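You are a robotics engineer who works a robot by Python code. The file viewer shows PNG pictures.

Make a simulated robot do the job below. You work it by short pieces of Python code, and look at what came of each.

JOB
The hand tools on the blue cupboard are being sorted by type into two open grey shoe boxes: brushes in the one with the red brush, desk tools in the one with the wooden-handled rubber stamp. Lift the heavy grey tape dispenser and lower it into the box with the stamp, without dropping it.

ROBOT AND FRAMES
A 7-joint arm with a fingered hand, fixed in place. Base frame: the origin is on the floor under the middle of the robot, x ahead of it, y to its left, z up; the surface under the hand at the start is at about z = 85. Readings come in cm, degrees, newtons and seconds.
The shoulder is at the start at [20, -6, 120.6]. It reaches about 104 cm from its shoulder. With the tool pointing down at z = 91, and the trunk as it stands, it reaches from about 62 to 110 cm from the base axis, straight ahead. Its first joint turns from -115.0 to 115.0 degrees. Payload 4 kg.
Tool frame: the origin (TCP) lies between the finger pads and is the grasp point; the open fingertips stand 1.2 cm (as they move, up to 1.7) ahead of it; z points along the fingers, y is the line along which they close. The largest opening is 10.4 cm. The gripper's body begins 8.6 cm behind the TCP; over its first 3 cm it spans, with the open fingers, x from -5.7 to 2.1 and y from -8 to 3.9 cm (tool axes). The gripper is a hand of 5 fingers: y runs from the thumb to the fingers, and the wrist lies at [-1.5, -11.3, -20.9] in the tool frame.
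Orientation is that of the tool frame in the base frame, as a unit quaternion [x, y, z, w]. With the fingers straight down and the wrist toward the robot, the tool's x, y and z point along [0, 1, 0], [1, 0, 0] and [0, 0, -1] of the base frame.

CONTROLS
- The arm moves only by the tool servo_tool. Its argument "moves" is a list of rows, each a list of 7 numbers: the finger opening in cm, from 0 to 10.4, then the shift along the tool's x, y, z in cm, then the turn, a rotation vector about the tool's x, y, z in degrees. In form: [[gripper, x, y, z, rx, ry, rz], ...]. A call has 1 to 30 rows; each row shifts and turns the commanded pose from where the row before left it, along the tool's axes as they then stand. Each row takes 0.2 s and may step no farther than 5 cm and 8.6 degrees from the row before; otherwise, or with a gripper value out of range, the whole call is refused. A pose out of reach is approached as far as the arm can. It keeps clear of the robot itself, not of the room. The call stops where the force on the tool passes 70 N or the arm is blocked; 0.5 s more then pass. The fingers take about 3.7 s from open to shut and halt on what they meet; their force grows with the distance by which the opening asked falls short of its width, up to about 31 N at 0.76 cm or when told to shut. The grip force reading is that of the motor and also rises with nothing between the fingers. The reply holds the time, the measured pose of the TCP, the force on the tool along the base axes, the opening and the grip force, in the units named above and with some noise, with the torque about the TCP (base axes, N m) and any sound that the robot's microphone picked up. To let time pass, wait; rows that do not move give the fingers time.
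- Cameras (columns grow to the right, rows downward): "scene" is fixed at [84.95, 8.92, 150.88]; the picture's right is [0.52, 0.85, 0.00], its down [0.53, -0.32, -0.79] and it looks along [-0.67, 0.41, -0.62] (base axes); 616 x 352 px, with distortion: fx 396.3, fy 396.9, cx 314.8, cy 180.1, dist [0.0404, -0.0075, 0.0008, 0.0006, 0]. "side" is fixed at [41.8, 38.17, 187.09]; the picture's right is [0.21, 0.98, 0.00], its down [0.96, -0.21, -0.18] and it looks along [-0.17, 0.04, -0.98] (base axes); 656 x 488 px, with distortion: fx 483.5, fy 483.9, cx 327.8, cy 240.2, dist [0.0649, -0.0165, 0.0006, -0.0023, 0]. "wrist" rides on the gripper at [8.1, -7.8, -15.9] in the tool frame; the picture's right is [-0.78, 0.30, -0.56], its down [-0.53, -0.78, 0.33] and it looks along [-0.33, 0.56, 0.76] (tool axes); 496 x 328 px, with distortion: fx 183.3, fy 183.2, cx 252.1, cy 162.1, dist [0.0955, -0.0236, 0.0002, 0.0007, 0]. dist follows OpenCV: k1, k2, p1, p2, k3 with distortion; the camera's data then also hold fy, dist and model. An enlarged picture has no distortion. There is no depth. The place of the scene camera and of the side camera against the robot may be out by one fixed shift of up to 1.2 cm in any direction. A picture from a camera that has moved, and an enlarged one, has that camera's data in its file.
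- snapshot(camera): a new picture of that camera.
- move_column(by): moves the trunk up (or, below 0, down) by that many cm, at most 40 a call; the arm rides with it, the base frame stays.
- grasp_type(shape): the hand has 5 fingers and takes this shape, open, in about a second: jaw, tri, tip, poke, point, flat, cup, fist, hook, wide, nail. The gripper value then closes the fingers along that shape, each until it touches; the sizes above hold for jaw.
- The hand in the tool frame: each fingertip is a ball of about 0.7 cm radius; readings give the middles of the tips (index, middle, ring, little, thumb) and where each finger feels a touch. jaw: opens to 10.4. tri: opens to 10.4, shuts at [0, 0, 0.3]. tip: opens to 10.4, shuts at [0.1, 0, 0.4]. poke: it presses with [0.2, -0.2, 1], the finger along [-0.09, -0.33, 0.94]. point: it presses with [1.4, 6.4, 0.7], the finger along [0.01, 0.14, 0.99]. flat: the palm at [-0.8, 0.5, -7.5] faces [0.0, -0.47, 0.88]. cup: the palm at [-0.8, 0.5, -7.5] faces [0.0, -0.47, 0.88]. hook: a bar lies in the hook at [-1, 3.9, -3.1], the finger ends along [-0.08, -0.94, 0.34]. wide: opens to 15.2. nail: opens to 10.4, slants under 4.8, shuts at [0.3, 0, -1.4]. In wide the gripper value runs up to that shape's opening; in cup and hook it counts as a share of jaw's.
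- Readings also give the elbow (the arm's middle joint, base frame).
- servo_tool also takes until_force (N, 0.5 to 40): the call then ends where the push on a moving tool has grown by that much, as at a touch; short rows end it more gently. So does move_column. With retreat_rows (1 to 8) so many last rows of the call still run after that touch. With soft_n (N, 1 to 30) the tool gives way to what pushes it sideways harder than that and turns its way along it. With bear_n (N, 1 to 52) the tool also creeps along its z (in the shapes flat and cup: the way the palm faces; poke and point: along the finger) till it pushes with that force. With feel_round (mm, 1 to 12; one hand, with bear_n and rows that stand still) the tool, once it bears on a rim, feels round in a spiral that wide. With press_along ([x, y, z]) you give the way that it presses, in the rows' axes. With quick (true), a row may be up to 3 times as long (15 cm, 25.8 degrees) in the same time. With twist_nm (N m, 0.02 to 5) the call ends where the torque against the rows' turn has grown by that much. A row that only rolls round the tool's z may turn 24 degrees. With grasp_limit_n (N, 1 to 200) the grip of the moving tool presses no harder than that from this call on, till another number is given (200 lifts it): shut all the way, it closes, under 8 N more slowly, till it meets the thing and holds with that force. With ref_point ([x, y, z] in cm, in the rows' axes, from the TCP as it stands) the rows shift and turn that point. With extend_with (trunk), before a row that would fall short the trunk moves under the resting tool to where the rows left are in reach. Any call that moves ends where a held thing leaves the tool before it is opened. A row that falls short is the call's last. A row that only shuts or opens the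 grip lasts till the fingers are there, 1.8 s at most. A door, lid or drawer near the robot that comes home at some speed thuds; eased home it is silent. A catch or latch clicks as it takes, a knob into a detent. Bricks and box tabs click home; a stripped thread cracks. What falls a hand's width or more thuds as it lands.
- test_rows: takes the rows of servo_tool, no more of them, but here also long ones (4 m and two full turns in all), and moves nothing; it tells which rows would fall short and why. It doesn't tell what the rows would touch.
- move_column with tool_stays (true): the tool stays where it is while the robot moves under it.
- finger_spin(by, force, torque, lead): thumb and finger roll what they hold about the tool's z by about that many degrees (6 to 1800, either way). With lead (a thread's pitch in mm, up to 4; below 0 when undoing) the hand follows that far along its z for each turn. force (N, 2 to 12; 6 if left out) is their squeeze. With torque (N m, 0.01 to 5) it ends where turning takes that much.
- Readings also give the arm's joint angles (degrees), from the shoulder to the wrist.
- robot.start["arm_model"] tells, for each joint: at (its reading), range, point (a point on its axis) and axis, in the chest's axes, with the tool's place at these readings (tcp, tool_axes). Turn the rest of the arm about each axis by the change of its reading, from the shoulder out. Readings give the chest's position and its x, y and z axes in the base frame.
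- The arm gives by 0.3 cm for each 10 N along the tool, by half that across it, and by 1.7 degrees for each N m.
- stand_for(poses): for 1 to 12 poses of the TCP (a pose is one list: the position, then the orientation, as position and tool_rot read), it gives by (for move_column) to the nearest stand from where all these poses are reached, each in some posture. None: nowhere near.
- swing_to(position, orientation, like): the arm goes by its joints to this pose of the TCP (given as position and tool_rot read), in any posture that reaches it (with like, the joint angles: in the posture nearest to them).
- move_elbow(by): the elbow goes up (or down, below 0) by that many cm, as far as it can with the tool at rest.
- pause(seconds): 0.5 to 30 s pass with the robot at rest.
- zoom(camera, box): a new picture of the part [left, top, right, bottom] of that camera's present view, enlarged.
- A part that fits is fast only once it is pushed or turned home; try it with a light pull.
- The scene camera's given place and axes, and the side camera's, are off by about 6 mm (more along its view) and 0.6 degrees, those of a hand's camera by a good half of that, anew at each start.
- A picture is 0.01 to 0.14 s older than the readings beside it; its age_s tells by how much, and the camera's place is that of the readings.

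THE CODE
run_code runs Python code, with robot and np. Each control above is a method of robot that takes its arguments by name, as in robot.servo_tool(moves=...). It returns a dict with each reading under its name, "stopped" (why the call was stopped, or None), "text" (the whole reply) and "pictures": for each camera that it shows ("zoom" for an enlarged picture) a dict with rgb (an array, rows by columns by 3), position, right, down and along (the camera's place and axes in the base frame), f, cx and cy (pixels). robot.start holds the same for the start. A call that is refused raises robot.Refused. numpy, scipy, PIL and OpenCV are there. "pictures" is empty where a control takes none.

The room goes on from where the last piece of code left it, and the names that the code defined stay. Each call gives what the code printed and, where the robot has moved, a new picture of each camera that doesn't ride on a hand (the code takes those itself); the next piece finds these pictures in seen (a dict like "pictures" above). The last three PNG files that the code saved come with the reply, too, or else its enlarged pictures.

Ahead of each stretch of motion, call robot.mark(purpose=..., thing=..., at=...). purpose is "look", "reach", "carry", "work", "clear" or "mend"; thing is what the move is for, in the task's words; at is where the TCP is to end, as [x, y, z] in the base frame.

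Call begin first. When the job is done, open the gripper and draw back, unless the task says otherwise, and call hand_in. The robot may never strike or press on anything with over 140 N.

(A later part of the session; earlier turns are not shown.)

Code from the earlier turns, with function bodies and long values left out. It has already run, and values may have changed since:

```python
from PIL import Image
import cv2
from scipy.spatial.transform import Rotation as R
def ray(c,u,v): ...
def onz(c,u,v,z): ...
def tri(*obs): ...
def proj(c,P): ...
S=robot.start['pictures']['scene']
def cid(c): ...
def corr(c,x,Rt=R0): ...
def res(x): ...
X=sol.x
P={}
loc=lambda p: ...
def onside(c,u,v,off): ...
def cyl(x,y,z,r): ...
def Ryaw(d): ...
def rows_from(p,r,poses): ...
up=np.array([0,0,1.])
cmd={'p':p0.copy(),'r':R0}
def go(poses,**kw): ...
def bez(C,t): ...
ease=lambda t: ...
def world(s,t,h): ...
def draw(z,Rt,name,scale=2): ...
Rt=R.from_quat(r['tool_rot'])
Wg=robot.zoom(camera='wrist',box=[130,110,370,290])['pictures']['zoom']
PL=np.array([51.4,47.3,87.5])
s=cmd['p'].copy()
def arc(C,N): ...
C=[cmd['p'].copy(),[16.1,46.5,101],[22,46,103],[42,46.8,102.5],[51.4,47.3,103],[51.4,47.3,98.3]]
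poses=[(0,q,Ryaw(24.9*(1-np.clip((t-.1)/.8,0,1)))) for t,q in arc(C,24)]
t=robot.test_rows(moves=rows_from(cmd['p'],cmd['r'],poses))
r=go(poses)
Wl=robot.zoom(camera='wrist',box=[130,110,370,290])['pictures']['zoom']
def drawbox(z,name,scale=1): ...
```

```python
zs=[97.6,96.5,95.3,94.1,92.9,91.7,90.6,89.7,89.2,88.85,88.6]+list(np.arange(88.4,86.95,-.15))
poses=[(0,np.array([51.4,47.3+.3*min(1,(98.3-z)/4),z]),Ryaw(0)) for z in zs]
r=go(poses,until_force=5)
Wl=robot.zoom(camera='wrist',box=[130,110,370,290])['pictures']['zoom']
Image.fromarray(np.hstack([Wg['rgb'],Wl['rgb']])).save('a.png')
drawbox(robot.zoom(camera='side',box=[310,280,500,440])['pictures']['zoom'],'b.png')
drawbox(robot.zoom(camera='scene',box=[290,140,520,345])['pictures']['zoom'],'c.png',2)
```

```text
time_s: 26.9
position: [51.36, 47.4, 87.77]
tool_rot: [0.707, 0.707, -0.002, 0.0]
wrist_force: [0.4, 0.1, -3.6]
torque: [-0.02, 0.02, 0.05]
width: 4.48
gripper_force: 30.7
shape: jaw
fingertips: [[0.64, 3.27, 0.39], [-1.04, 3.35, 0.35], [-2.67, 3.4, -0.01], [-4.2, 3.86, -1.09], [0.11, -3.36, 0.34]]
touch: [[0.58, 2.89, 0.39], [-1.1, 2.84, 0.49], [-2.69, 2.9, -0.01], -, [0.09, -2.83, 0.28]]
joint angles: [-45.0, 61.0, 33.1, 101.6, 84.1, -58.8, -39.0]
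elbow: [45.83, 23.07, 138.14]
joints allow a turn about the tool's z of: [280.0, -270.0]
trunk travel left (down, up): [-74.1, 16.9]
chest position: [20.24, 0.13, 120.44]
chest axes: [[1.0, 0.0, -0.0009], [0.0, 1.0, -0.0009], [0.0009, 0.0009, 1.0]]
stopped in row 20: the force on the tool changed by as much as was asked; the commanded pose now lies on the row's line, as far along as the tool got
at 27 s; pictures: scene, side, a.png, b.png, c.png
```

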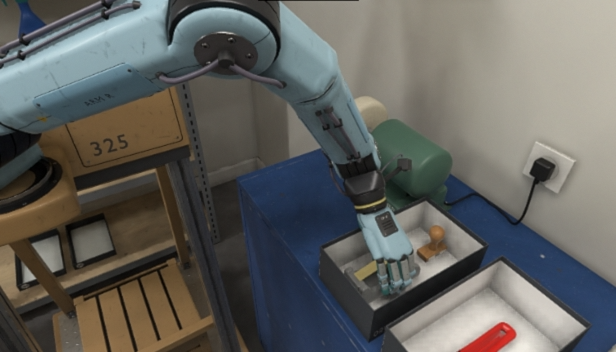

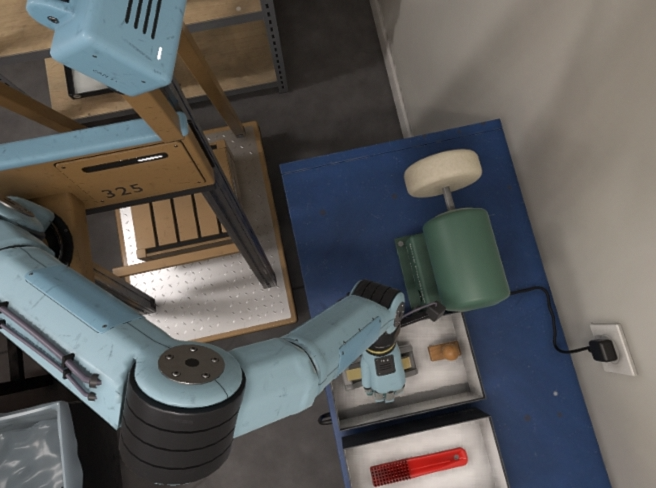

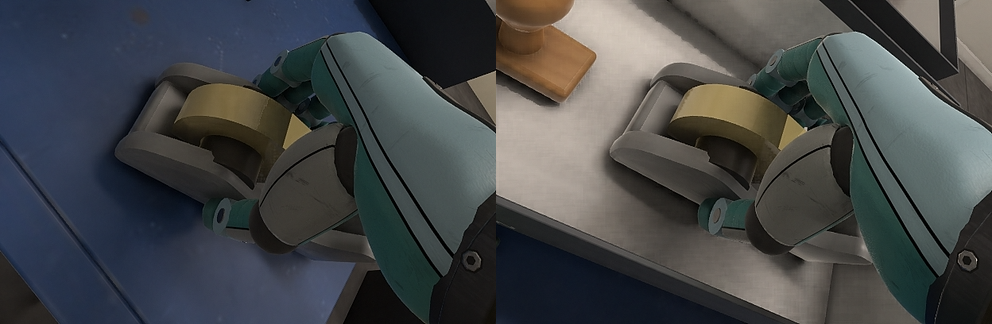

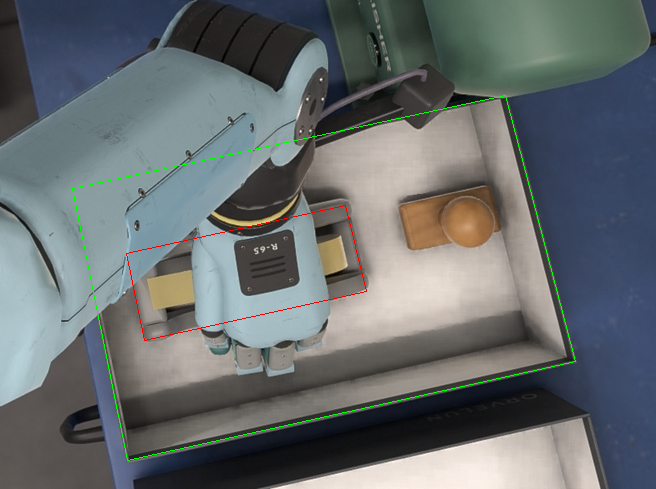

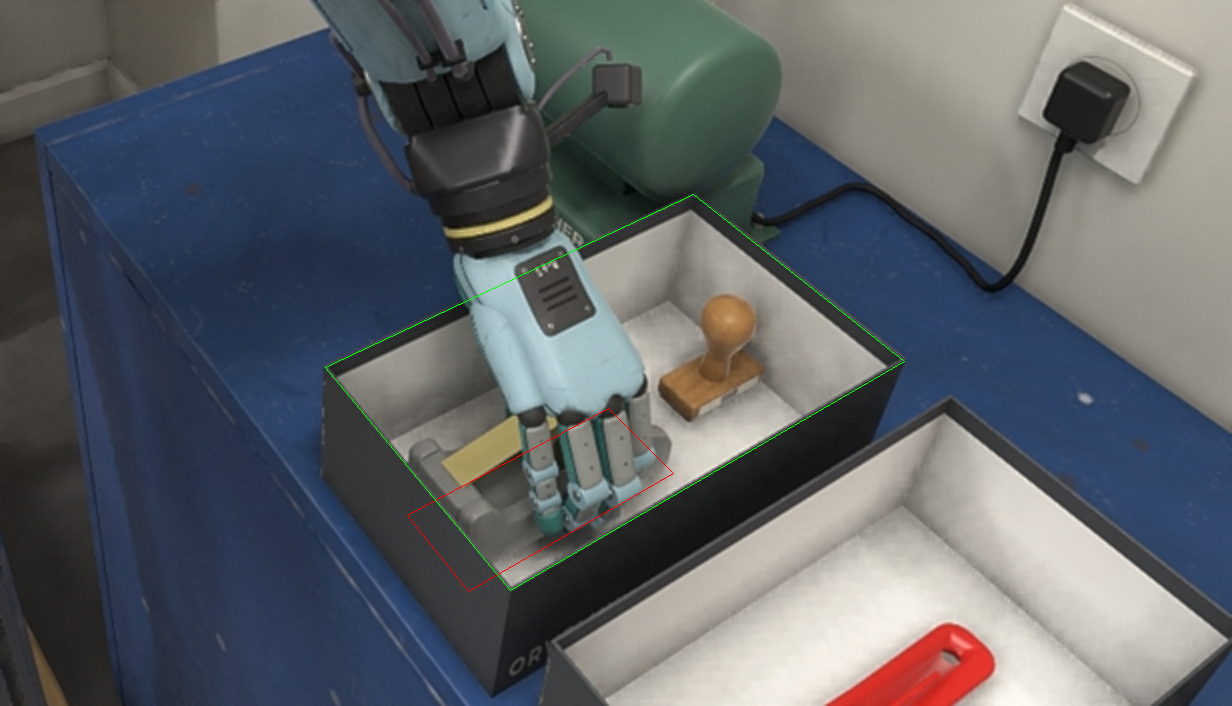

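```python
s=cmd['p'].copy()
r=go([(0,s-.08*up,cmd['r']),(0,s-.16*up,cmd['r'])])
if r['wrist_force'][2]>-2.5:
    robot.mark(purpose='clear',thing='tape dispenser',at=[51.4,47.4,110.0])
    r=go([(7.8,cmd['p'],cmd['r'])])
Wl=robot.zoom(camera='wrist',box=[130,110,370,290])['pictures']['zoom']
Image.fromarray(np.hstack([Wg['rgb'],Wl['rgb']])).save('a.png')
drawbox(robot.zoom(camera='side',box=[310,280,500,440])['pictures']['zoom'],'b.png')
```

```text
time_s: 27.4
position: [51.25, 47.58, 87.75]
tool_rot: [0.707, 0.707, -0.002, 0.001]
wrist_force: [0.7, 0.5, -2.4]
torque: [-0.05, 0.01, 0.03]
width: 4.48
gripper_force: 30.7
shape: jaw
fingertips: [[0.64, 3.27, 0.39], [-1.04, 3.35, 0.35], [-2.67, 3.4, -0.01], [-4.2, 3.86, -1.09], [0.11, -3.36, 0.34]]
touch: [[0.6, 2.82, 0.46], [-1.1, 2.85, 0.41], [-2.64, 2.91, -0.05], -, [0.08, -2.81, 0.26]]
joint angles: [-45.0, 61.0, 33.1, 101.7, 84.1, -58.9, -38.8]
elbow: [45.83, 23.07, 138.14]
joints allow a turn about the tool's z of: [280.0, -270.0]
trunk travel left (down, up): [-74.1, 16.9]
chest position: [20.24, 0.13, 120.44]
chest axes: [[1.0, 0.0, -0.0009], [0.0, 1.0, -0.0009], [0.0009, 0.0009, 1.0]]
time_s: 29.3
position: [51.25, 47.38, 87.64]
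tool_rot: [0.708, 0.707, -0.001, 0.0]
wrist_force: [-0.3, 0.0, 1.4]
mean force: [0.35, -0.13, -0.19]
torque: [-0.02, 0.02, 0.02]
width: 7.9
gripper_force: 0.0
shape: jaw
fingertips: [[0.68, 4.71, 0.39], [-1.16, 4.61, 0.33], [-2.66, 4.78, 0.02], [-4.34, 5.27, -1.69], [0.08, -4.79, 0.31]]
joint angles: [-45.1, 61.1, 33.1, 101.6, 84.0, -58.8, -38.6]
elbow: [45.9, 23.0, 138.18]
joints allow a turn about the tool's z of: [280.0, -270.0]
trunk travel left (down, up): [-74.1, 16.9]
chest position: [20.23, 0.11, 120.44]
chest axes: [[1.0, 0.0, -0.0008], [0.0, 1.0, -0.0008], [0.0008, 0.0008, 1.0]]
at 29 s; pictures: scene, side, a.png, b.png
```

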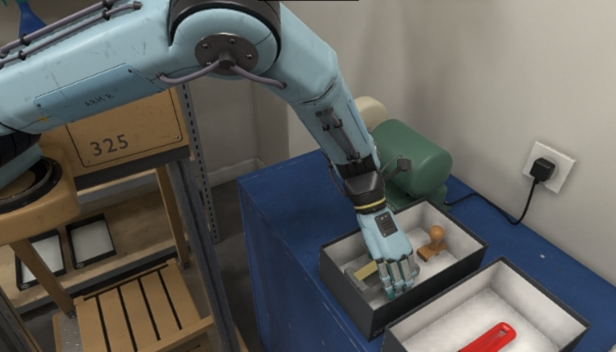

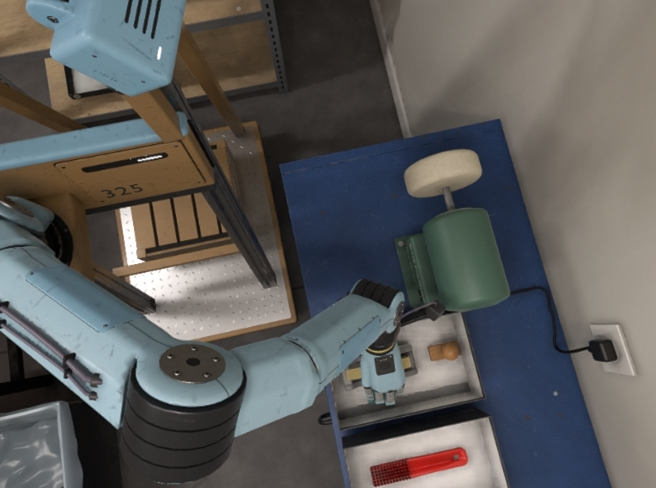

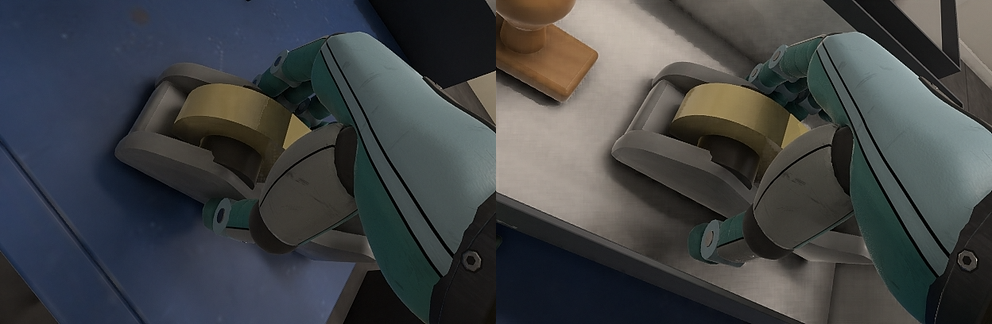

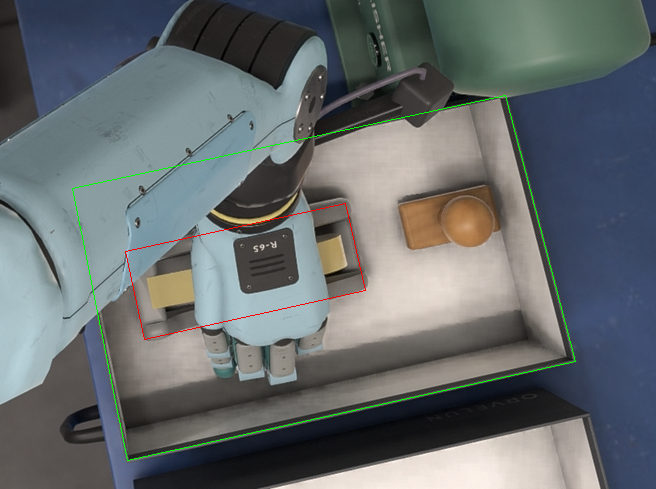

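```python
s=cmd['p'].copy();poses=[]
for i in range(1,13):
    h=22.4*ease(i/12);poses.append((7.8+2.6*np.clip((h-11)/10,0,1),s+h*up,cmd['r']))
r=go(poses)
Image.fromarray(robot.snapshot(camera='wrist')['pictures']['wrist']['rgb']).resize((992,656)).save('a.png')
drawbox(robot.zoom(camera='scene',box=[290,140,520,345])['pictures']['zoom'],'c.png',2)
e=robot.snapshot(camera='scene')['pictures']['scene']['rgb']
Image.fromarray(np.clip(np.abs(e.astype(int)-S['rgb'].astype(int))*3,0,255).astype(np.uint8)).save('b.png')
```

```text
time_s: 32.2
position: [51.26, 47.3, 109.86]
tool_rot: [0.708, 0.707, -0.001, 0.0]
wrist_force: [0.4, 0.3, 0.2]
torque: [0.01, 0.01, 0.02]
width: 9.94
gripper_force: 0.0
shape: jaw
fingertips: [[0.6, 5.72, 0.29], [-1.05, 5.77, 0.42], [-2.73, 6.04, -0.02], [-4.37, 5.67, -1.92], [0.06, -6.01, 0.25]]
joint angles: [-37.5, 39.6, 44.2, 102.6, 104.5, -64.5, -60.4]
elbow: [41.78, 14.05, 151.17]
joints allow a turn about the tool's z of: [280.0, -90.0]
trunk travel left (down, up): [-74.1, 16.9]
chest position: [20.23, 0.1, 120.44]
chest axes: [[1.0, 0.0, -0.0007], [0.0, 1.0, -0.0006], [0.0007, 0.0006, 1.0]]
at 32 s; pictures: scene, side, a.png, c.png, b.png
```

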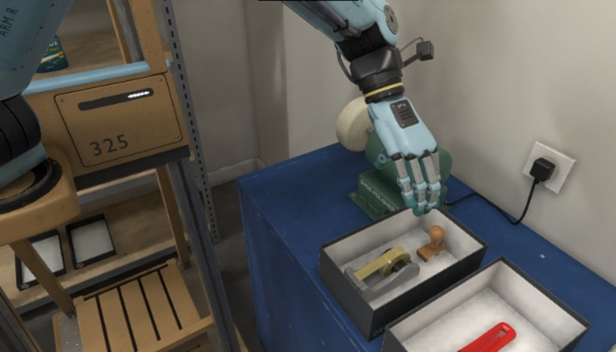

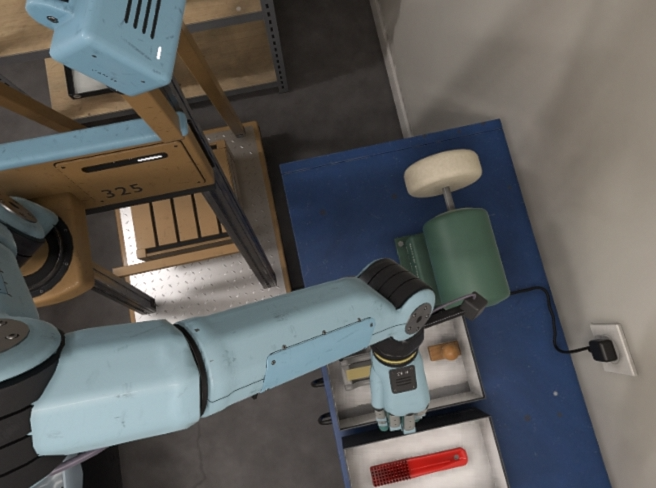

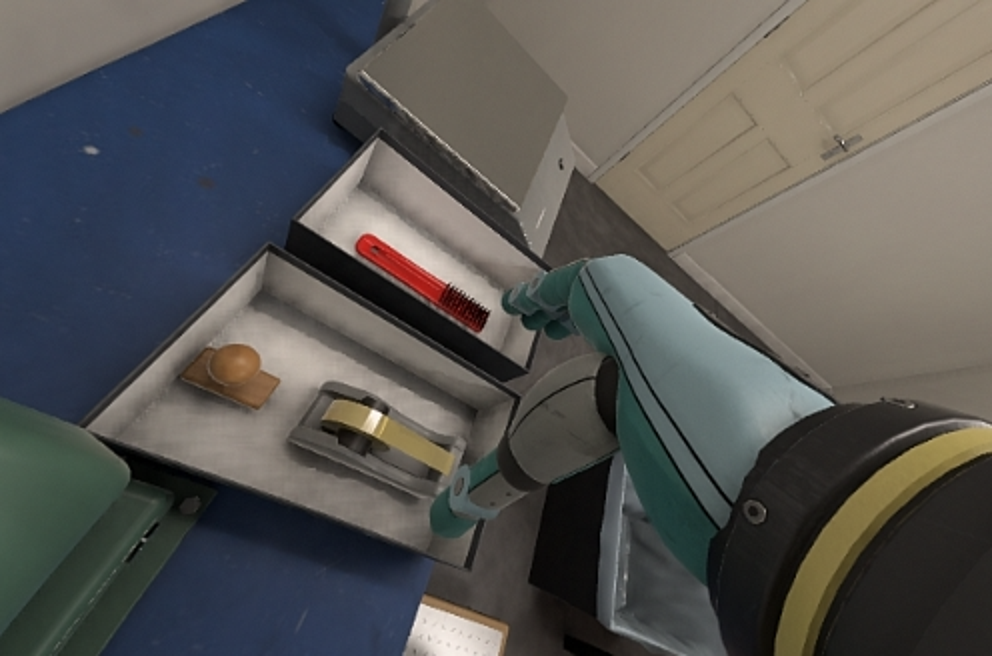

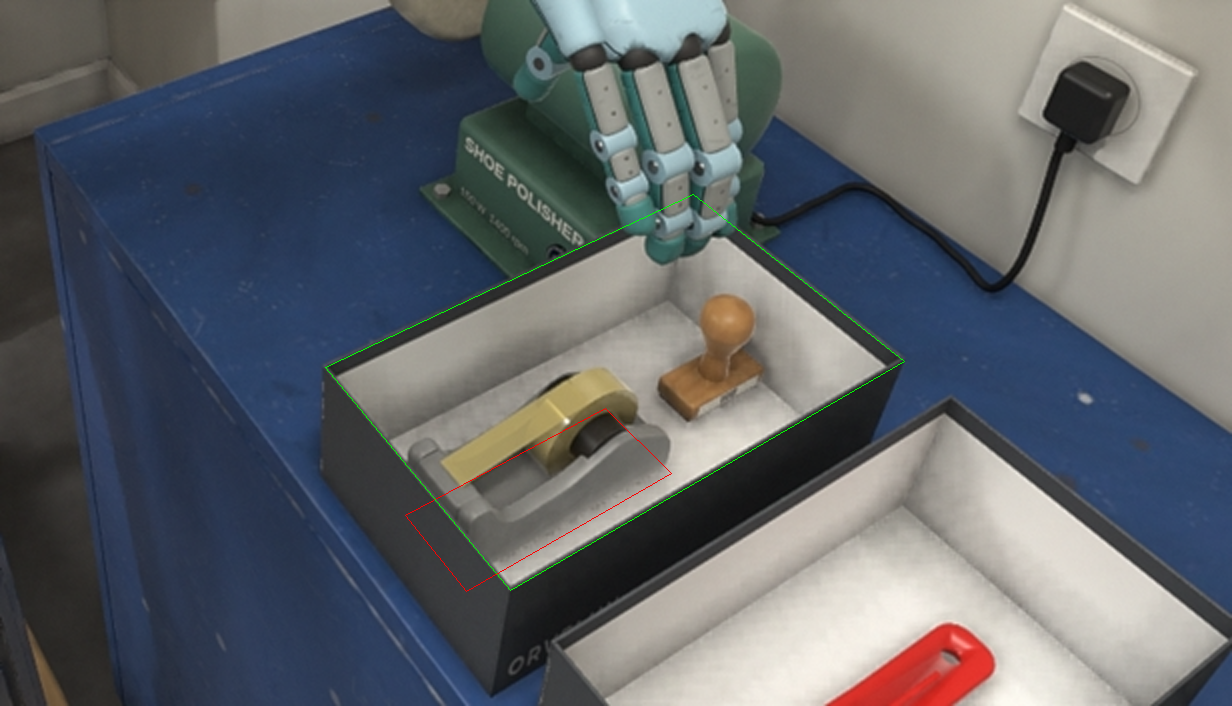

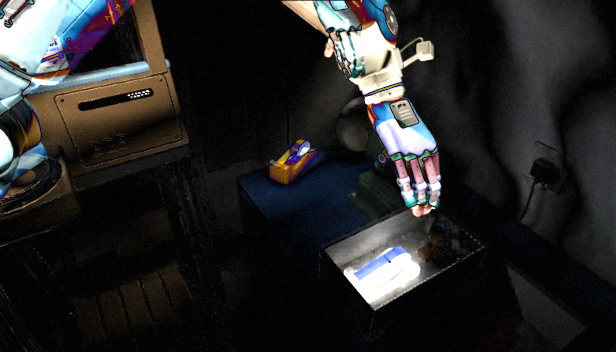

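Request:
hand_in()

```text
Handed in.
```

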